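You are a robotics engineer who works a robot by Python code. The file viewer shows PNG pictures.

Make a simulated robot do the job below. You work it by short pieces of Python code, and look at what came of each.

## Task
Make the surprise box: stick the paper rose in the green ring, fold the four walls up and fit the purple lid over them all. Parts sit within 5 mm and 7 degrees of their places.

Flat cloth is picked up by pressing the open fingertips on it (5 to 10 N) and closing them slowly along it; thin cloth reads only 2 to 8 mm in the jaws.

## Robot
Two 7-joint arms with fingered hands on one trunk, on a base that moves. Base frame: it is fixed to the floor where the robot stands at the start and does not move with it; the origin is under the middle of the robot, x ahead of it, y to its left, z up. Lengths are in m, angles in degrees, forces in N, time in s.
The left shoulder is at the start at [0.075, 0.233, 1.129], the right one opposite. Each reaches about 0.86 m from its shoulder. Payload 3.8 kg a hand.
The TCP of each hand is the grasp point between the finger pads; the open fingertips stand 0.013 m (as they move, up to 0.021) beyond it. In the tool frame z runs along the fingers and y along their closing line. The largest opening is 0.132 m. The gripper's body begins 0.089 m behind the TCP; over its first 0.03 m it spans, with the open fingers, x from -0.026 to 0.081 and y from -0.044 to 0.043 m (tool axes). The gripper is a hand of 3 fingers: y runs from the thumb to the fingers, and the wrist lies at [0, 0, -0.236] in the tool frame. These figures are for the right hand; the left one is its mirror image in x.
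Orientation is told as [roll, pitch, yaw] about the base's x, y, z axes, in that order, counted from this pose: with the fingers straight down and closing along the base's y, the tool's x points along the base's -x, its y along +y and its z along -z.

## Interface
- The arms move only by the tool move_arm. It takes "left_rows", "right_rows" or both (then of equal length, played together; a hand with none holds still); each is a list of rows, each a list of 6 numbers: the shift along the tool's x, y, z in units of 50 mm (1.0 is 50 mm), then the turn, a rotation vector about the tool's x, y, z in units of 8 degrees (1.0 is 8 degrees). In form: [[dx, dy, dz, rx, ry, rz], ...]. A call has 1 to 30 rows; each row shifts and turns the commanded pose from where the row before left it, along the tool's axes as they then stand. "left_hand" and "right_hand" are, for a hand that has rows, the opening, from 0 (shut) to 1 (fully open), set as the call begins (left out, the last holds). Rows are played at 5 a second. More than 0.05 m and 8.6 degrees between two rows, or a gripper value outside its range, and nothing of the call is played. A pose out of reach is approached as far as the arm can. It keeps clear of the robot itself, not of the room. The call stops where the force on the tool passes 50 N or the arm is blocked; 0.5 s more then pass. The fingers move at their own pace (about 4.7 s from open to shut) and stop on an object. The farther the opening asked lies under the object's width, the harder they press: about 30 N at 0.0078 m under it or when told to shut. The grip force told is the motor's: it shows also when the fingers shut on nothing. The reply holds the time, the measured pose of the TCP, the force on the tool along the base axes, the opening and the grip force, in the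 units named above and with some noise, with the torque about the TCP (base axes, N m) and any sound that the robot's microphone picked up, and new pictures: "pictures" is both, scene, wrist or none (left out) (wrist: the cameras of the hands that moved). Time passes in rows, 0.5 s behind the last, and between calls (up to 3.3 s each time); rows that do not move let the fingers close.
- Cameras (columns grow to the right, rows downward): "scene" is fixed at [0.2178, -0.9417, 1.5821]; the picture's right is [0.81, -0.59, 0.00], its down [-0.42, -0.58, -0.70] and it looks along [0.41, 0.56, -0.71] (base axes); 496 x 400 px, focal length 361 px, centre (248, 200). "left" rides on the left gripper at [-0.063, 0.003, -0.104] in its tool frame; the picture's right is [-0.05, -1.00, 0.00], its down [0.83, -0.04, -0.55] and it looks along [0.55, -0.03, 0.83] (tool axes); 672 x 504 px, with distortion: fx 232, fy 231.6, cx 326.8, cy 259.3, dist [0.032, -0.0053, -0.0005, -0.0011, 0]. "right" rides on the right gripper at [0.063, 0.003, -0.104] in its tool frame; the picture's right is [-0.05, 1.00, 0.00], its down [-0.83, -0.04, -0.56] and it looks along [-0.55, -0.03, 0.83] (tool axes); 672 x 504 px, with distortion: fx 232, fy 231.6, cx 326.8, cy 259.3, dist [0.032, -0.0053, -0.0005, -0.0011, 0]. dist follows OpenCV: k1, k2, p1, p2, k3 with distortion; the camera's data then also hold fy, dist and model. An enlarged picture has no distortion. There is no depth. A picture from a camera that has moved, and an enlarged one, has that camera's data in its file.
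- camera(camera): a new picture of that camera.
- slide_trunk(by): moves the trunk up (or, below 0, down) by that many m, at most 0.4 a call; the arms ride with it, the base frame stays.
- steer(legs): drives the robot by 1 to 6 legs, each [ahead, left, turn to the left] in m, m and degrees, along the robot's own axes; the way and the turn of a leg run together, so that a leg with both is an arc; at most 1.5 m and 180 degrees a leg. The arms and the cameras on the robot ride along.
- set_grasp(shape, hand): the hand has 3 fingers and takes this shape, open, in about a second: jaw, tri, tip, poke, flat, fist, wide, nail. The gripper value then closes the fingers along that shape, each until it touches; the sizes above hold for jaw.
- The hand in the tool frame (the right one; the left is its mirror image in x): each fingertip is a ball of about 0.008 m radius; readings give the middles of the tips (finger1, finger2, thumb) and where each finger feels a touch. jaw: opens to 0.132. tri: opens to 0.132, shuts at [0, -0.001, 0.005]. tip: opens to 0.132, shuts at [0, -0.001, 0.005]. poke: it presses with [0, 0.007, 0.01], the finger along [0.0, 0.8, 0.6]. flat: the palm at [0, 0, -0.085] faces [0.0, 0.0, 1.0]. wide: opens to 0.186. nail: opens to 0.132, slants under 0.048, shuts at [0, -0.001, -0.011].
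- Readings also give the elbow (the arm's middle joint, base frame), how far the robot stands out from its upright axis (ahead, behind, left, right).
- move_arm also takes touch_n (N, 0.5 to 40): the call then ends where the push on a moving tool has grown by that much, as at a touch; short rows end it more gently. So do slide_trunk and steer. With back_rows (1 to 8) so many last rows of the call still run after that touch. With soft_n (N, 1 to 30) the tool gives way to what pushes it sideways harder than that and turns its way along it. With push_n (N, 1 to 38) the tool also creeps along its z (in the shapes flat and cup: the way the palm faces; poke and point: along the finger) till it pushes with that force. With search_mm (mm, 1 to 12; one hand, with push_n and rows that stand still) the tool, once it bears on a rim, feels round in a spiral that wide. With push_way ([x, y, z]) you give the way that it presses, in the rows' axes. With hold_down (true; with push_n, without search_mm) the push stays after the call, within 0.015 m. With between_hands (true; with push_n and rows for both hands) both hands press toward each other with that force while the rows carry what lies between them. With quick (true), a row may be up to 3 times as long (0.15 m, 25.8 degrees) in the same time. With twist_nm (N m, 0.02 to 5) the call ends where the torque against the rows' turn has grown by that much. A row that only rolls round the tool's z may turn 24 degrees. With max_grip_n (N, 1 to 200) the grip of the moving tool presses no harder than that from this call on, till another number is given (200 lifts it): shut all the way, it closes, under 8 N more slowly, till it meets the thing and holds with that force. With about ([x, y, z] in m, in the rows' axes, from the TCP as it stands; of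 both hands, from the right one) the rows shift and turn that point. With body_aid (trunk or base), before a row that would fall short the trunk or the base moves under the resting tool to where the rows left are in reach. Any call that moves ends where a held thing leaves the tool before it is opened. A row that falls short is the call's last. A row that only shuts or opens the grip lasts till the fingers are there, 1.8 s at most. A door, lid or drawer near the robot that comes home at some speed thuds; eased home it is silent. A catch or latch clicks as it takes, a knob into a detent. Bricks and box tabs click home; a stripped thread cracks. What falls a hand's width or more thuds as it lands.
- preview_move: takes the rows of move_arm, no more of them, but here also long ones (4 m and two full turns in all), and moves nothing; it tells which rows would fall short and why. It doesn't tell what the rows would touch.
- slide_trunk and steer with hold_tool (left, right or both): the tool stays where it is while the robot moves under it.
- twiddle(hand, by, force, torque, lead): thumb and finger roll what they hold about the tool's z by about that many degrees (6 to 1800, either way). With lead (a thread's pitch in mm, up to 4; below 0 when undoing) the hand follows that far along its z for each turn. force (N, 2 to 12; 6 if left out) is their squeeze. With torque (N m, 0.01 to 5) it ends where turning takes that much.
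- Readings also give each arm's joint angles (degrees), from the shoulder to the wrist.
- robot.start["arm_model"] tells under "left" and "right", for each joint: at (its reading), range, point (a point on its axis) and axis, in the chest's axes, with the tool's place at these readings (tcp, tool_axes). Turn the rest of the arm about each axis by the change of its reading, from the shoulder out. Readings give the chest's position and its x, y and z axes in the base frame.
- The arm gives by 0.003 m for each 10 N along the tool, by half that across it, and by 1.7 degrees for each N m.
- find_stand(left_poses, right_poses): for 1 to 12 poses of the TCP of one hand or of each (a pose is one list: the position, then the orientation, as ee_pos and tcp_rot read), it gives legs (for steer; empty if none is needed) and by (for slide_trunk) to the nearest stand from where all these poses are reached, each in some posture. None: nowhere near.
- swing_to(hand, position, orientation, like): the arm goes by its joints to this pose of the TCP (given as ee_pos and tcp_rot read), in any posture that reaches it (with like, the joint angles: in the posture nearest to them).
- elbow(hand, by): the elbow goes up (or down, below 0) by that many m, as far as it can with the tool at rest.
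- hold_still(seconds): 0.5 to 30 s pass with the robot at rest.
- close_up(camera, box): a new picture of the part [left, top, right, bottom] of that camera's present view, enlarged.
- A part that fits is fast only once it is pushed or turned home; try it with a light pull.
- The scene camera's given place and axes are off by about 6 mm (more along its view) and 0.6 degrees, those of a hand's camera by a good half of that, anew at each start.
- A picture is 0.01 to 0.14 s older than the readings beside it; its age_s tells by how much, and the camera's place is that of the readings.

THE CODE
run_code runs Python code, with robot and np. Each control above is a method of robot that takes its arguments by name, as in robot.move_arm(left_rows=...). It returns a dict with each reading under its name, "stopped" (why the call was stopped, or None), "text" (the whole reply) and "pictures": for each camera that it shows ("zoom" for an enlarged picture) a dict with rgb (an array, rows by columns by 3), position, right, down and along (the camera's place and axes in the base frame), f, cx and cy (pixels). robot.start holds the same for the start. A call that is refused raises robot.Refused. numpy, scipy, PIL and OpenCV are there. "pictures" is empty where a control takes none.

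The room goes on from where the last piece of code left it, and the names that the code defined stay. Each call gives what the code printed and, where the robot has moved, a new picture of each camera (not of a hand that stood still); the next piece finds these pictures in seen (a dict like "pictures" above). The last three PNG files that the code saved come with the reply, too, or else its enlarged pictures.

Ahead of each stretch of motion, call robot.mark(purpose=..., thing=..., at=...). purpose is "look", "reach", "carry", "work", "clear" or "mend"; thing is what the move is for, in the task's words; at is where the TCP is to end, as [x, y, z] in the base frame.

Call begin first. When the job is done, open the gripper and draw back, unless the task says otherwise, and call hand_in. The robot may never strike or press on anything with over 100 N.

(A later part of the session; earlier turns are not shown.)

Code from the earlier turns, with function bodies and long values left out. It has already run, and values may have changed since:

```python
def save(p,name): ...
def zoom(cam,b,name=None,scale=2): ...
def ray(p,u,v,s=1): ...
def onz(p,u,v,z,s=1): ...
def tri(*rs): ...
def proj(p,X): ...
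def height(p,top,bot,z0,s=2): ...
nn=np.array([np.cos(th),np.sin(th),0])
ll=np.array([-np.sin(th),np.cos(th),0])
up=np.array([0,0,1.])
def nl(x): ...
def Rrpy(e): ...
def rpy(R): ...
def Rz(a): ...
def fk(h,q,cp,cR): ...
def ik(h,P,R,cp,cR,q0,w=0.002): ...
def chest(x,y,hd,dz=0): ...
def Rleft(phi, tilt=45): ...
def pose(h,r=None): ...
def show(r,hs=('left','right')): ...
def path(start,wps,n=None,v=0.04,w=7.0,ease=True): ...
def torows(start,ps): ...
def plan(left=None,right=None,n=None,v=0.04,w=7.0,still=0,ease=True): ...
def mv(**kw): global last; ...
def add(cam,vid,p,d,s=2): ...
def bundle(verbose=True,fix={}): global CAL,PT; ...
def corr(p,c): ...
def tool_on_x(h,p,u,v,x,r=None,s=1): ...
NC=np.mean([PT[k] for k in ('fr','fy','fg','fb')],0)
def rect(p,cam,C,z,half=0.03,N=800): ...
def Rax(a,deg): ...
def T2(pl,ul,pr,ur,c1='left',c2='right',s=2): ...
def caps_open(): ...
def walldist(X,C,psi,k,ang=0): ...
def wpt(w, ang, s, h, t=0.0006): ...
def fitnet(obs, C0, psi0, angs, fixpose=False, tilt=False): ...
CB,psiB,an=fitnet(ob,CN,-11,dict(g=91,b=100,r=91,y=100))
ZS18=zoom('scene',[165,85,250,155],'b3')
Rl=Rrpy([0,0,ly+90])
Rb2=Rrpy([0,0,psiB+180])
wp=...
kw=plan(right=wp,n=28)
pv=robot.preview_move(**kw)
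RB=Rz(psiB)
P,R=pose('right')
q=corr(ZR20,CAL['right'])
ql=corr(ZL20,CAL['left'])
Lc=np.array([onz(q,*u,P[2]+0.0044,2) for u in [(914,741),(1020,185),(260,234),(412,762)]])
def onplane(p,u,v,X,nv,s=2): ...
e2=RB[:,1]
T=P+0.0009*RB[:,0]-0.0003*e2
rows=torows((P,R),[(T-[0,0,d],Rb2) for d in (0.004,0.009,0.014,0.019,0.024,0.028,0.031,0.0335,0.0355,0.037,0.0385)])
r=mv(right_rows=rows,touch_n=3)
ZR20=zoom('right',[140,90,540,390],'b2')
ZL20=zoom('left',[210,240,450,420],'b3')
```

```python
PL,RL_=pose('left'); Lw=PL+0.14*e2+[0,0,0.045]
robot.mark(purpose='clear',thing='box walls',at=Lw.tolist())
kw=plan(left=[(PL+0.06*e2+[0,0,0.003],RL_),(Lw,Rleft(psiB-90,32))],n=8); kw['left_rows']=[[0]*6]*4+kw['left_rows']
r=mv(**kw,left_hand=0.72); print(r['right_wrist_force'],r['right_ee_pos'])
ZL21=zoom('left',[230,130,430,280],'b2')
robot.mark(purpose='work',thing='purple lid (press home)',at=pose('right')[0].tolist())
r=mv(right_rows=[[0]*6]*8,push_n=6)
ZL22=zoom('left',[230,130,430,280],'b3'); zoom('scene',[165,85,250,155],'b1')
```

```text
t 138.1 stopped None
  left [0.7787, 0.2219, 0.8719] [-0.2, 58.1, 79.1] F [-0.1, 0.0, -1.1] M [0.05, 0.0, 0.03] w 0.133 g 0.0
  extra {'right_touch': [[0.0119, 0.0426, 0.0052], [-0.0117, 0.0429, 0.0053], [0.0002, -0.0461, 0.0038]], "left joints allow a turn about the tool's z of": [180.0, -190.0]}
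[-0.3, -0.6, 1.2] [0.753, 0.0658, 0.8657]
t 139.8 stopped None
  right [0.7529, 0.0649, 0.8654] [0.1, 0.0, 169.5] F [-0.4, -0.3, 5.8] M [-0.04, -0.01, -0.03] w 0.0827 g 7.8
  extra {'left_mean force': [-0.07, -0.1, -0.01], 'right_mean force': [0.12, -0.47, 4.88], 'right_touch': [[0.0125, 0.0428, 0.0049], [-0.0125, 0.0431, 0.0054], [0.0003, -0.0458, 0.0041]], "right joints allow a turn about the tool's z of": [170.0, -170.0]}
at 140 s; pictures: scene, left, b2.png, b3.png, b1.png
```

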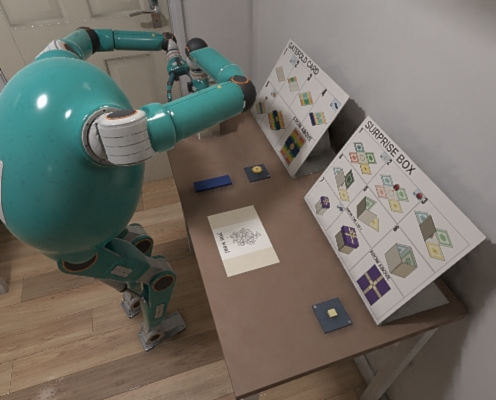

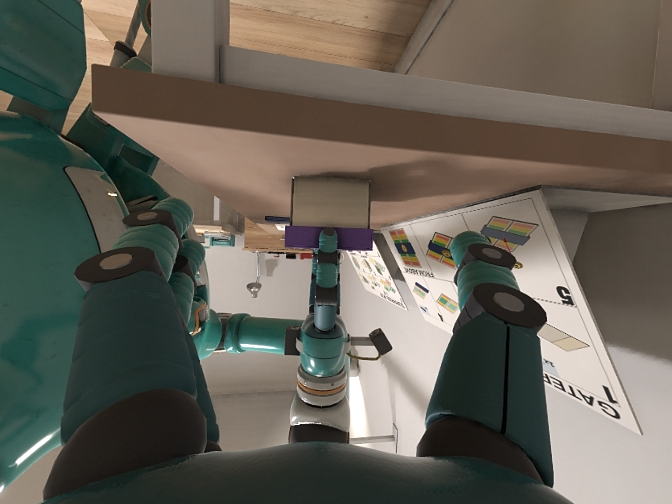

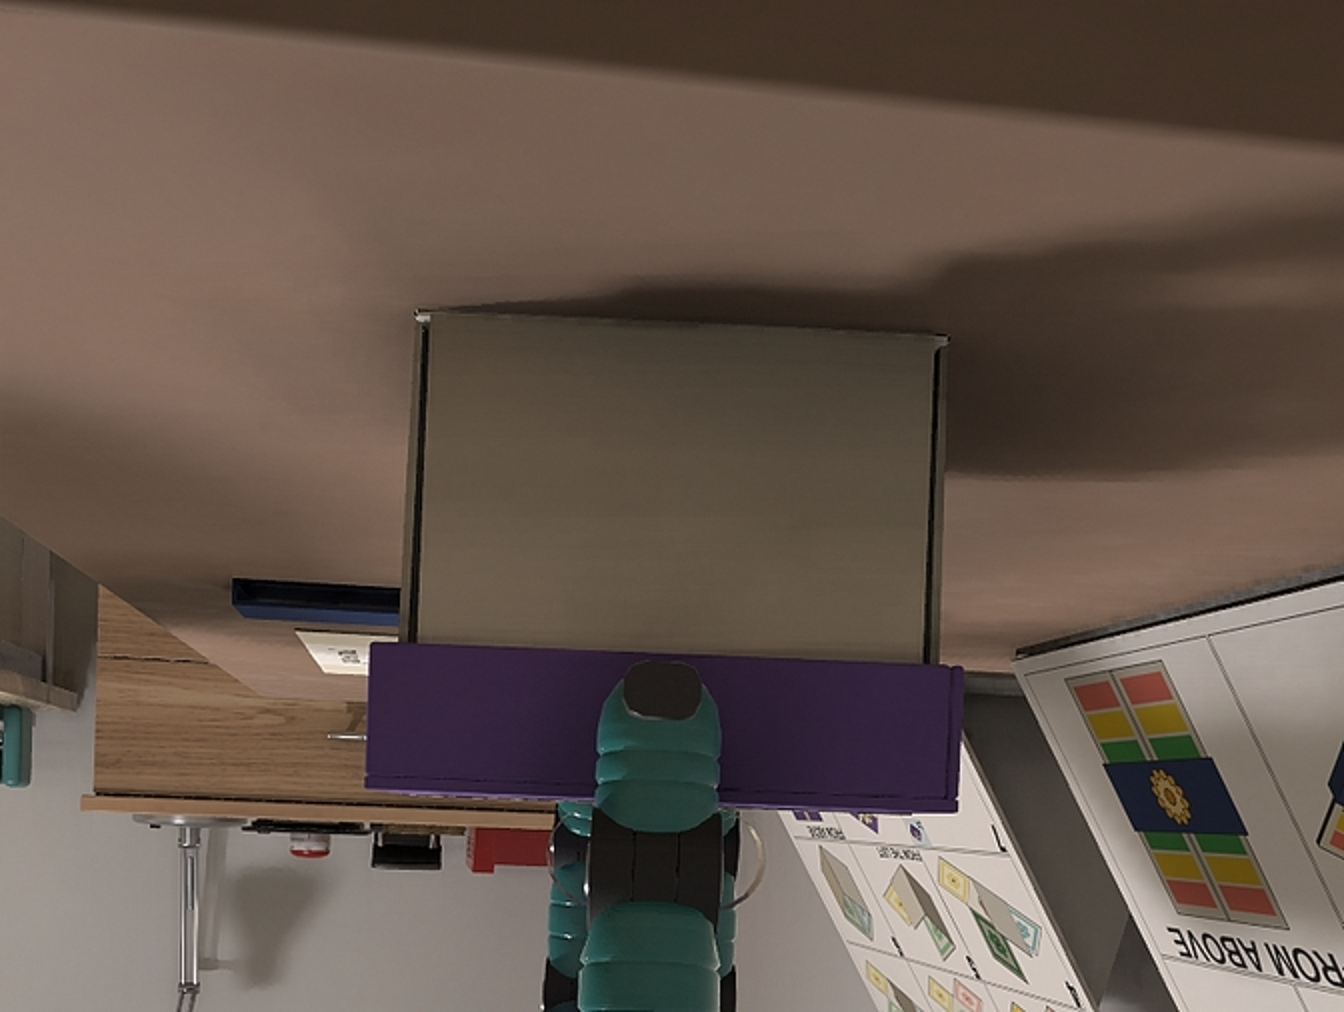

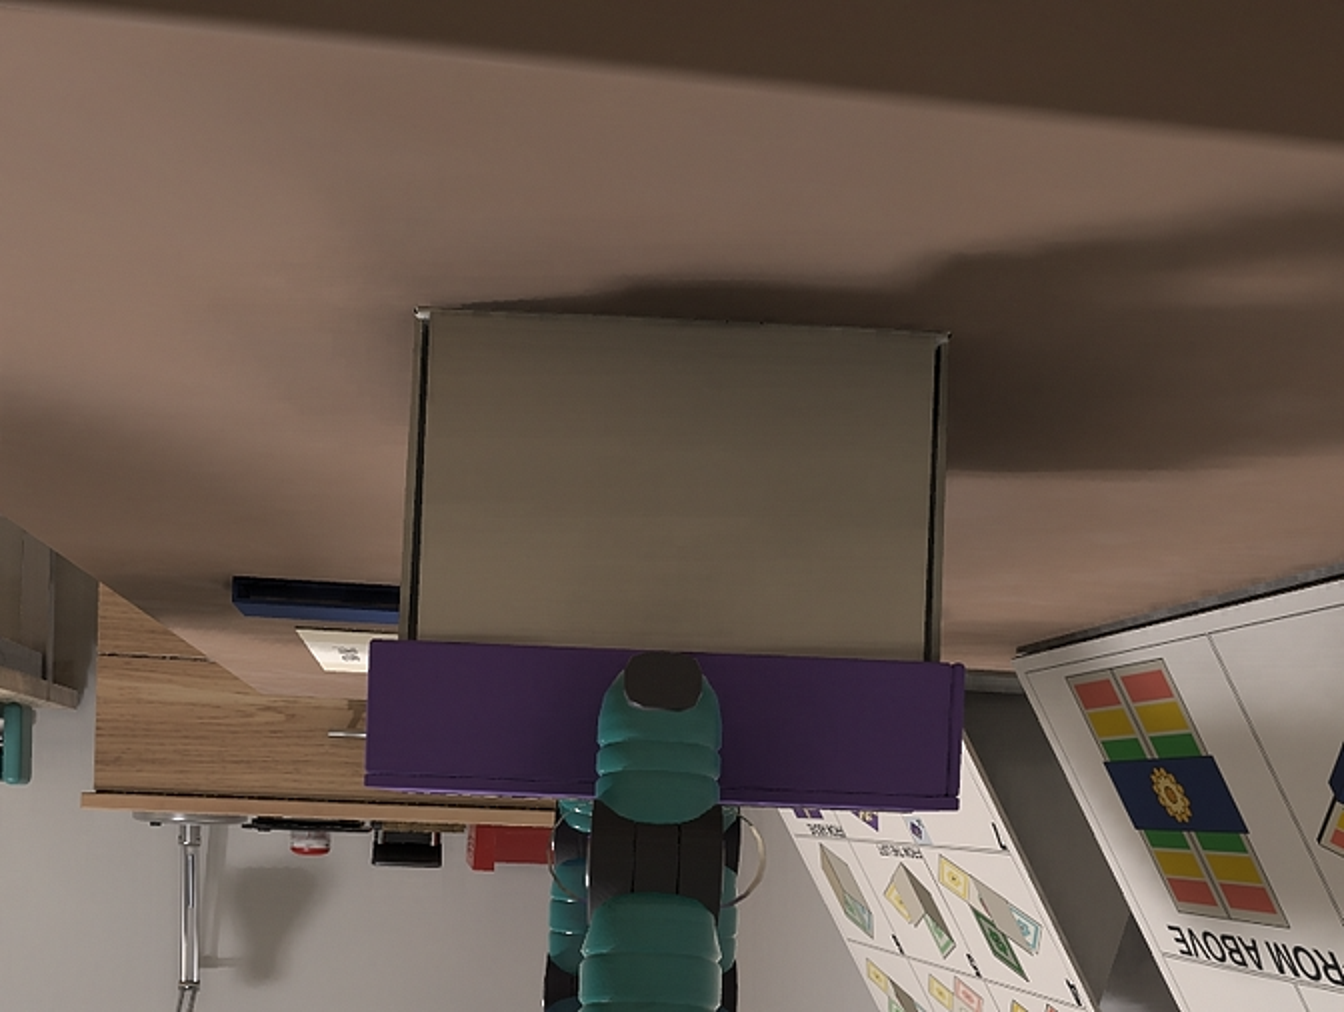

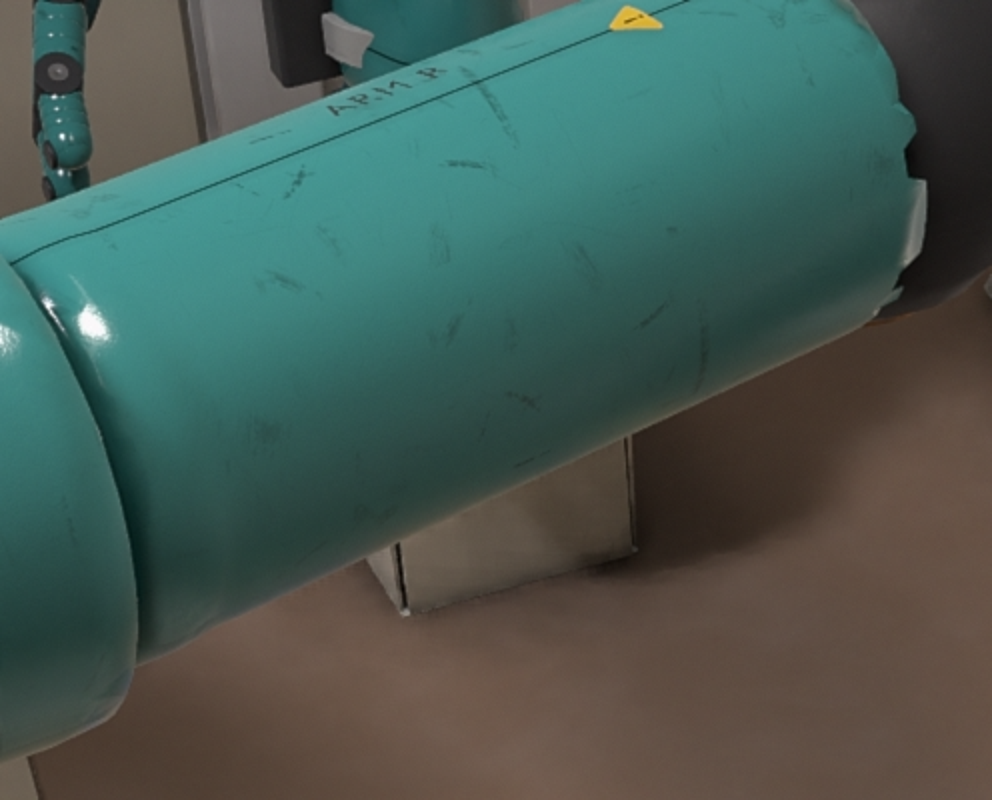

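```python
P,R=pose('right'); T=0.735*nn-0.02*ll+1.0*up
robot.mark(purpose='clear',thing='purple lid',at=T.tolist())
kw=plan(right=[(P+[0,0,0.065],R),(0.715*nn+0.17*ll+0.975*up,Rz(-10)@R),(T,Rz(-30)@R)],n=12); kw['right_rows']=[[0,0,-0.03,0,0,0],[0]*6,[0]*6]+kw['right_rows']
pv=robot.preview_move(**kw); print(pv['text'])
if 'every row' in pv['text']:
    r=mv(**kw,right_hand=1.0)
ZL23=zoom('left',[230,130,430,280],'b3'); ZS23=zoom('scene',[172,92,242,148],'b1')
```

```text
every row is in reach
right fingertips at the last pose, as now bent (base frame): [[0.671, -0.289, 0.994], [0.652, -0.273, 0.994], [0.727, -0.204, 0.995]]
t 143.3 stopped None
  right [0.6939, -0.2438, 1.0005] [0.0, -0.1, 139.4] F [0.1, -0.4, 0.4] M [0.03, -0.01, 0.03] w 0.1322 g 0.1
  extra {"right joints allow a turn about the tool's z of": [150.0, -200.0]}
at 143 s; pictures: scene, right, b3.png, b1.png
```

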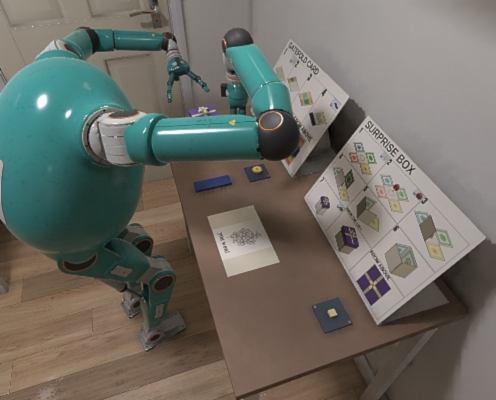

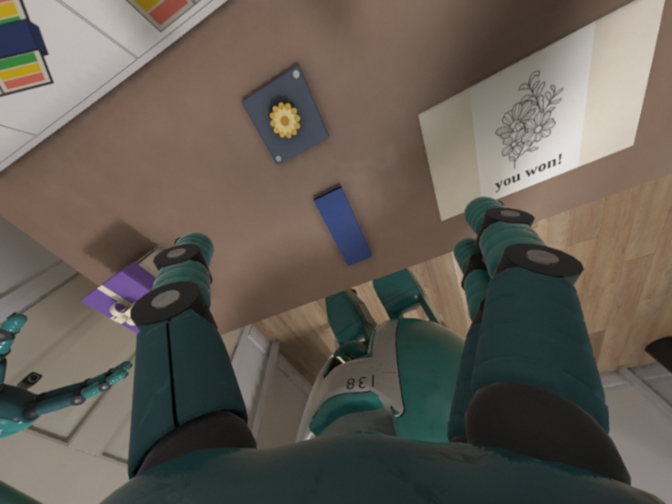

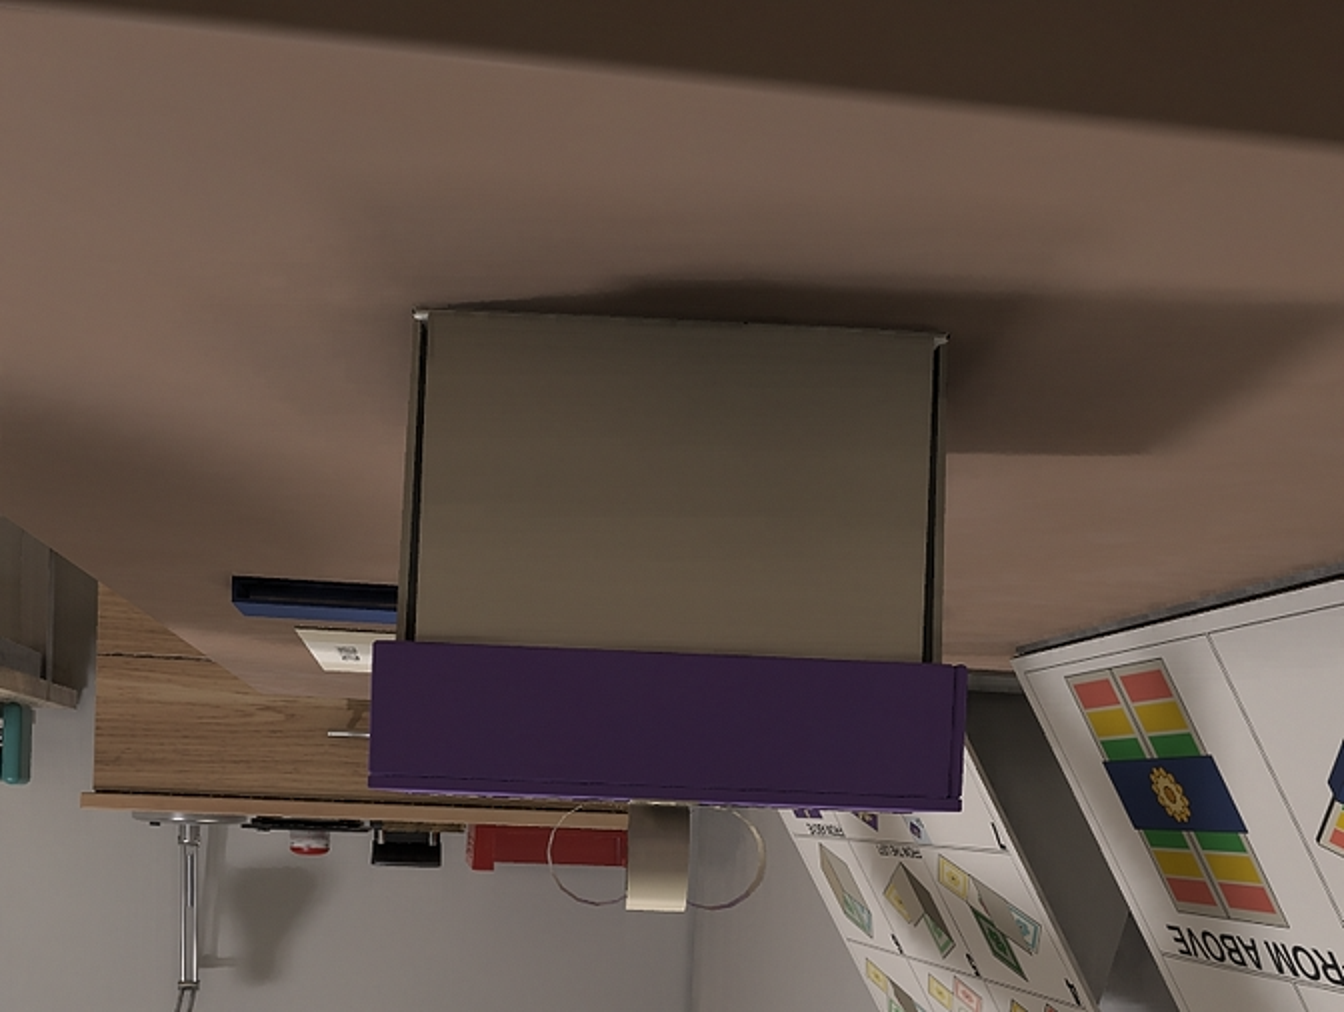

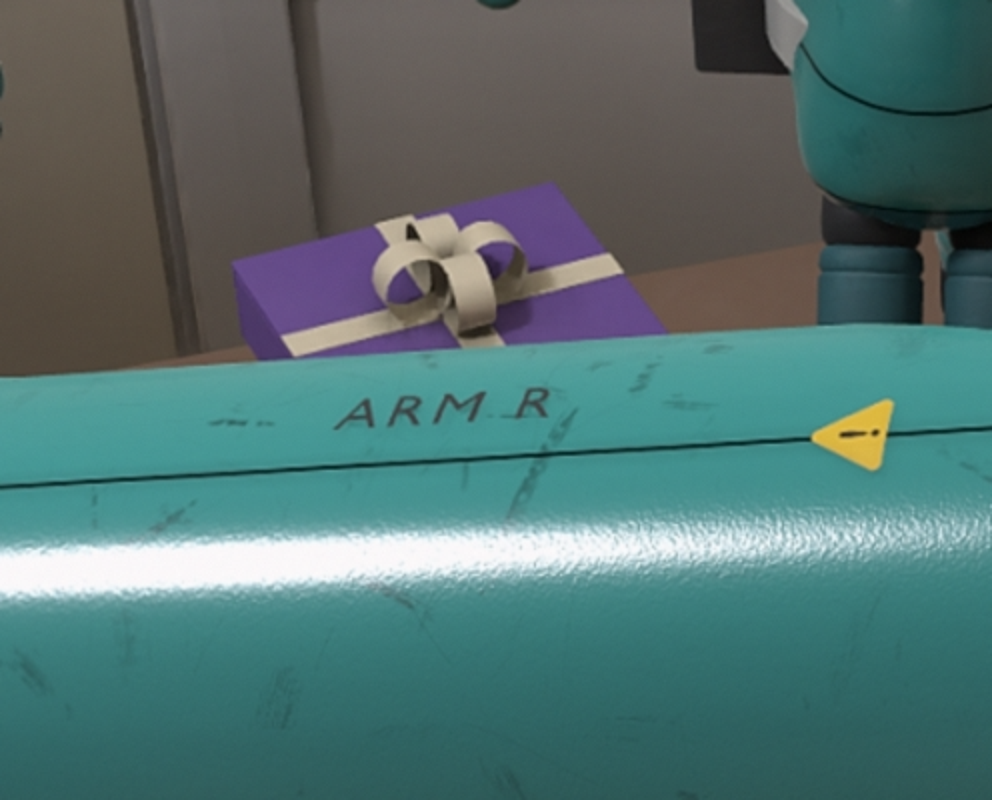

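```python
q=ZL23; ql=corr(q,CAL['left'])
b1=onz(ql,412,313,0.8003,2); b2=onz(ql,950,338,0.8003,2); Bc=(b1+b2)/2; print('base edge',(b1-CB)@RB,(b2-CB)@RB)
for nm,us,y in [('red',[(412,322),(397,640)],-0.002),('green',[(946,345),(942,660)],-0.002),('blue',[(429,318),(414,640),(934,338),(923,660)],0.0006),('lid',[(372,641),(967,666),(368,787),(961,810)],0.004)]:
    print(nm,[((onplane(ql,*u,Bc+y*e2,e2)-Bc)@RB).round(4) for u in us])
qs=corr(ZS23,CAL['scene']); ref=(onz(corr(ZS18,CAL['scene']),404,615,0.8,2)+onz(corr(ZS18,CAL['scene']),639,550,0.8,2))/2+0.04*e2
print('lid corners',[((onz(qs,*u,0.8708,2)-ref)@RB).round(4) for u in [(232,263),(552,181)]])
print('box moved from start',np.linalg.norm((CB-NC)[:2]))
ZR23=zoom('right',[70,230,200,340],'b2')
```

```text
base edge [-0.0411  0.0356 -0.    ] [ 0.0412  0.0359 -0.    ]
red [array([-0.0413, -0.002 ,  0.0008]), array([-0.0419, -0.002 ,  0.0495])]
green [array([ 0.041 , -0.002 ,  0.0004]), array([ 0.0427, -0.002 ,  0.0488])]
blue [array([-0.0384,  0.0006,  0.0009]), array([-0.0389,  0.0006,  0.0496]), array([0.0386, 0.0006, 0.0002]), array([0.0393, 0.0006, 0.0492])]
lid [array([-0.0448,  0.004 ,  0.0504]), array([0.0454, 0.004 , 0.0502]), array([-0.0446,  0.004 ,  0.0724]), array([0.0456, 0.004 , 0.0721])]
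lid corners [array([-0.0435,  0.0466,  0.0708]), array([0.045 , 0.0473, 0.0708])]
box moved from start 0.03930488085245521
at 143 s; pictures: b2.png
```

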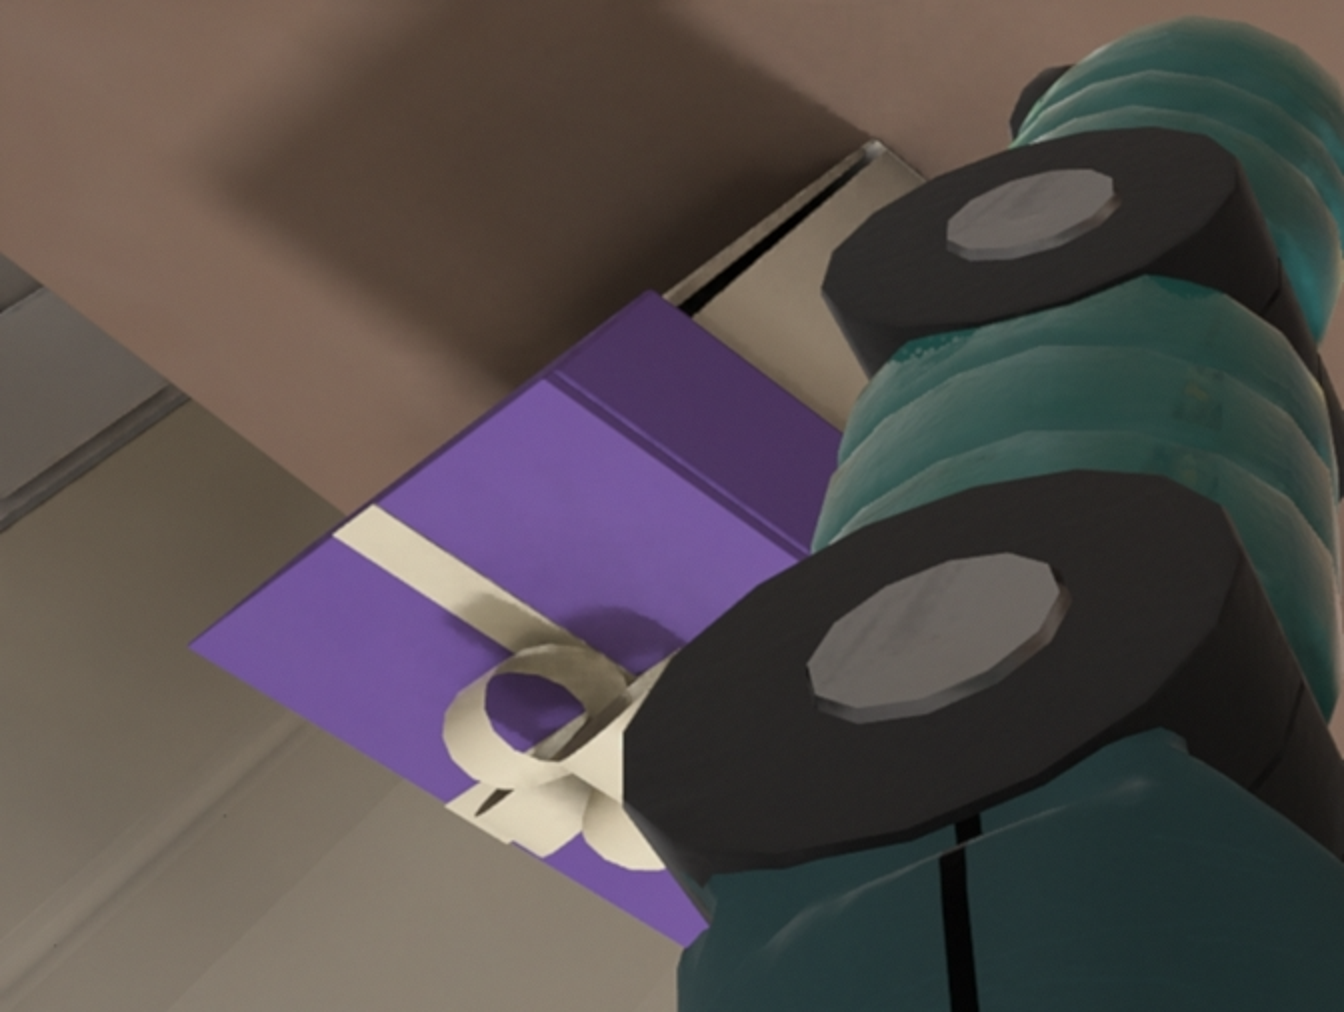

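```python
qr=corr(ZR23,CAL['right'])
bc=onz(qr,874,140,0.8,2); Cc=bc-0.04*RB[:,0]+0.04*e2; print('centre vs before',(Cc-CB)@RB)
for z in (0.8705,0.8715): print(z,[((onz(qr,*u,z,2)-Cc)@RB).round(4) for u in [(545,378),(188,645)]],((onz(qr,652,290,z-0.0217,2)-Cc)@RB).round(4))
print('yellow edge',[((onplane(qr,*u,Cc+0.038*RB[:,0],RB[:,0])-Cc)@RB).round(4) for u in [(868,162),(692,317)]])
print('green edge',[((onplane(qr,*u,Cc-0.038*e2,e2)-Cc)@RB).round(4) for u in [(862,146),(664,297)]])
```

```text
centre vs before [ 0.0006  0.0018 -0.0003]
0.8705 [array([ 0.0439, -0.0415,  0.0705]), array([0.0444, 0.0481, 0.0705])] [ 0.0438 -0.0408  0.0488]
0.8715 [array([ 0.0439, -0.0428,  0.0715]), array([0.0444, 0.0465, 0.0715])] [ 0.0439 -0.042   0.0498]
yellow edge [array([ 0.038 , -0.0367,  0.0011]), array([ 0.038 , -0.0433,  0.0505])]
green edge [array([ 0.0404, -0.038 ,  0.0006]), array([ 0.0421, -0.038 ,  0.0462])]
at 143 s; pictures: none, as the robot has not moved
```

Request:
hand_in()

```text
Handed in.
```

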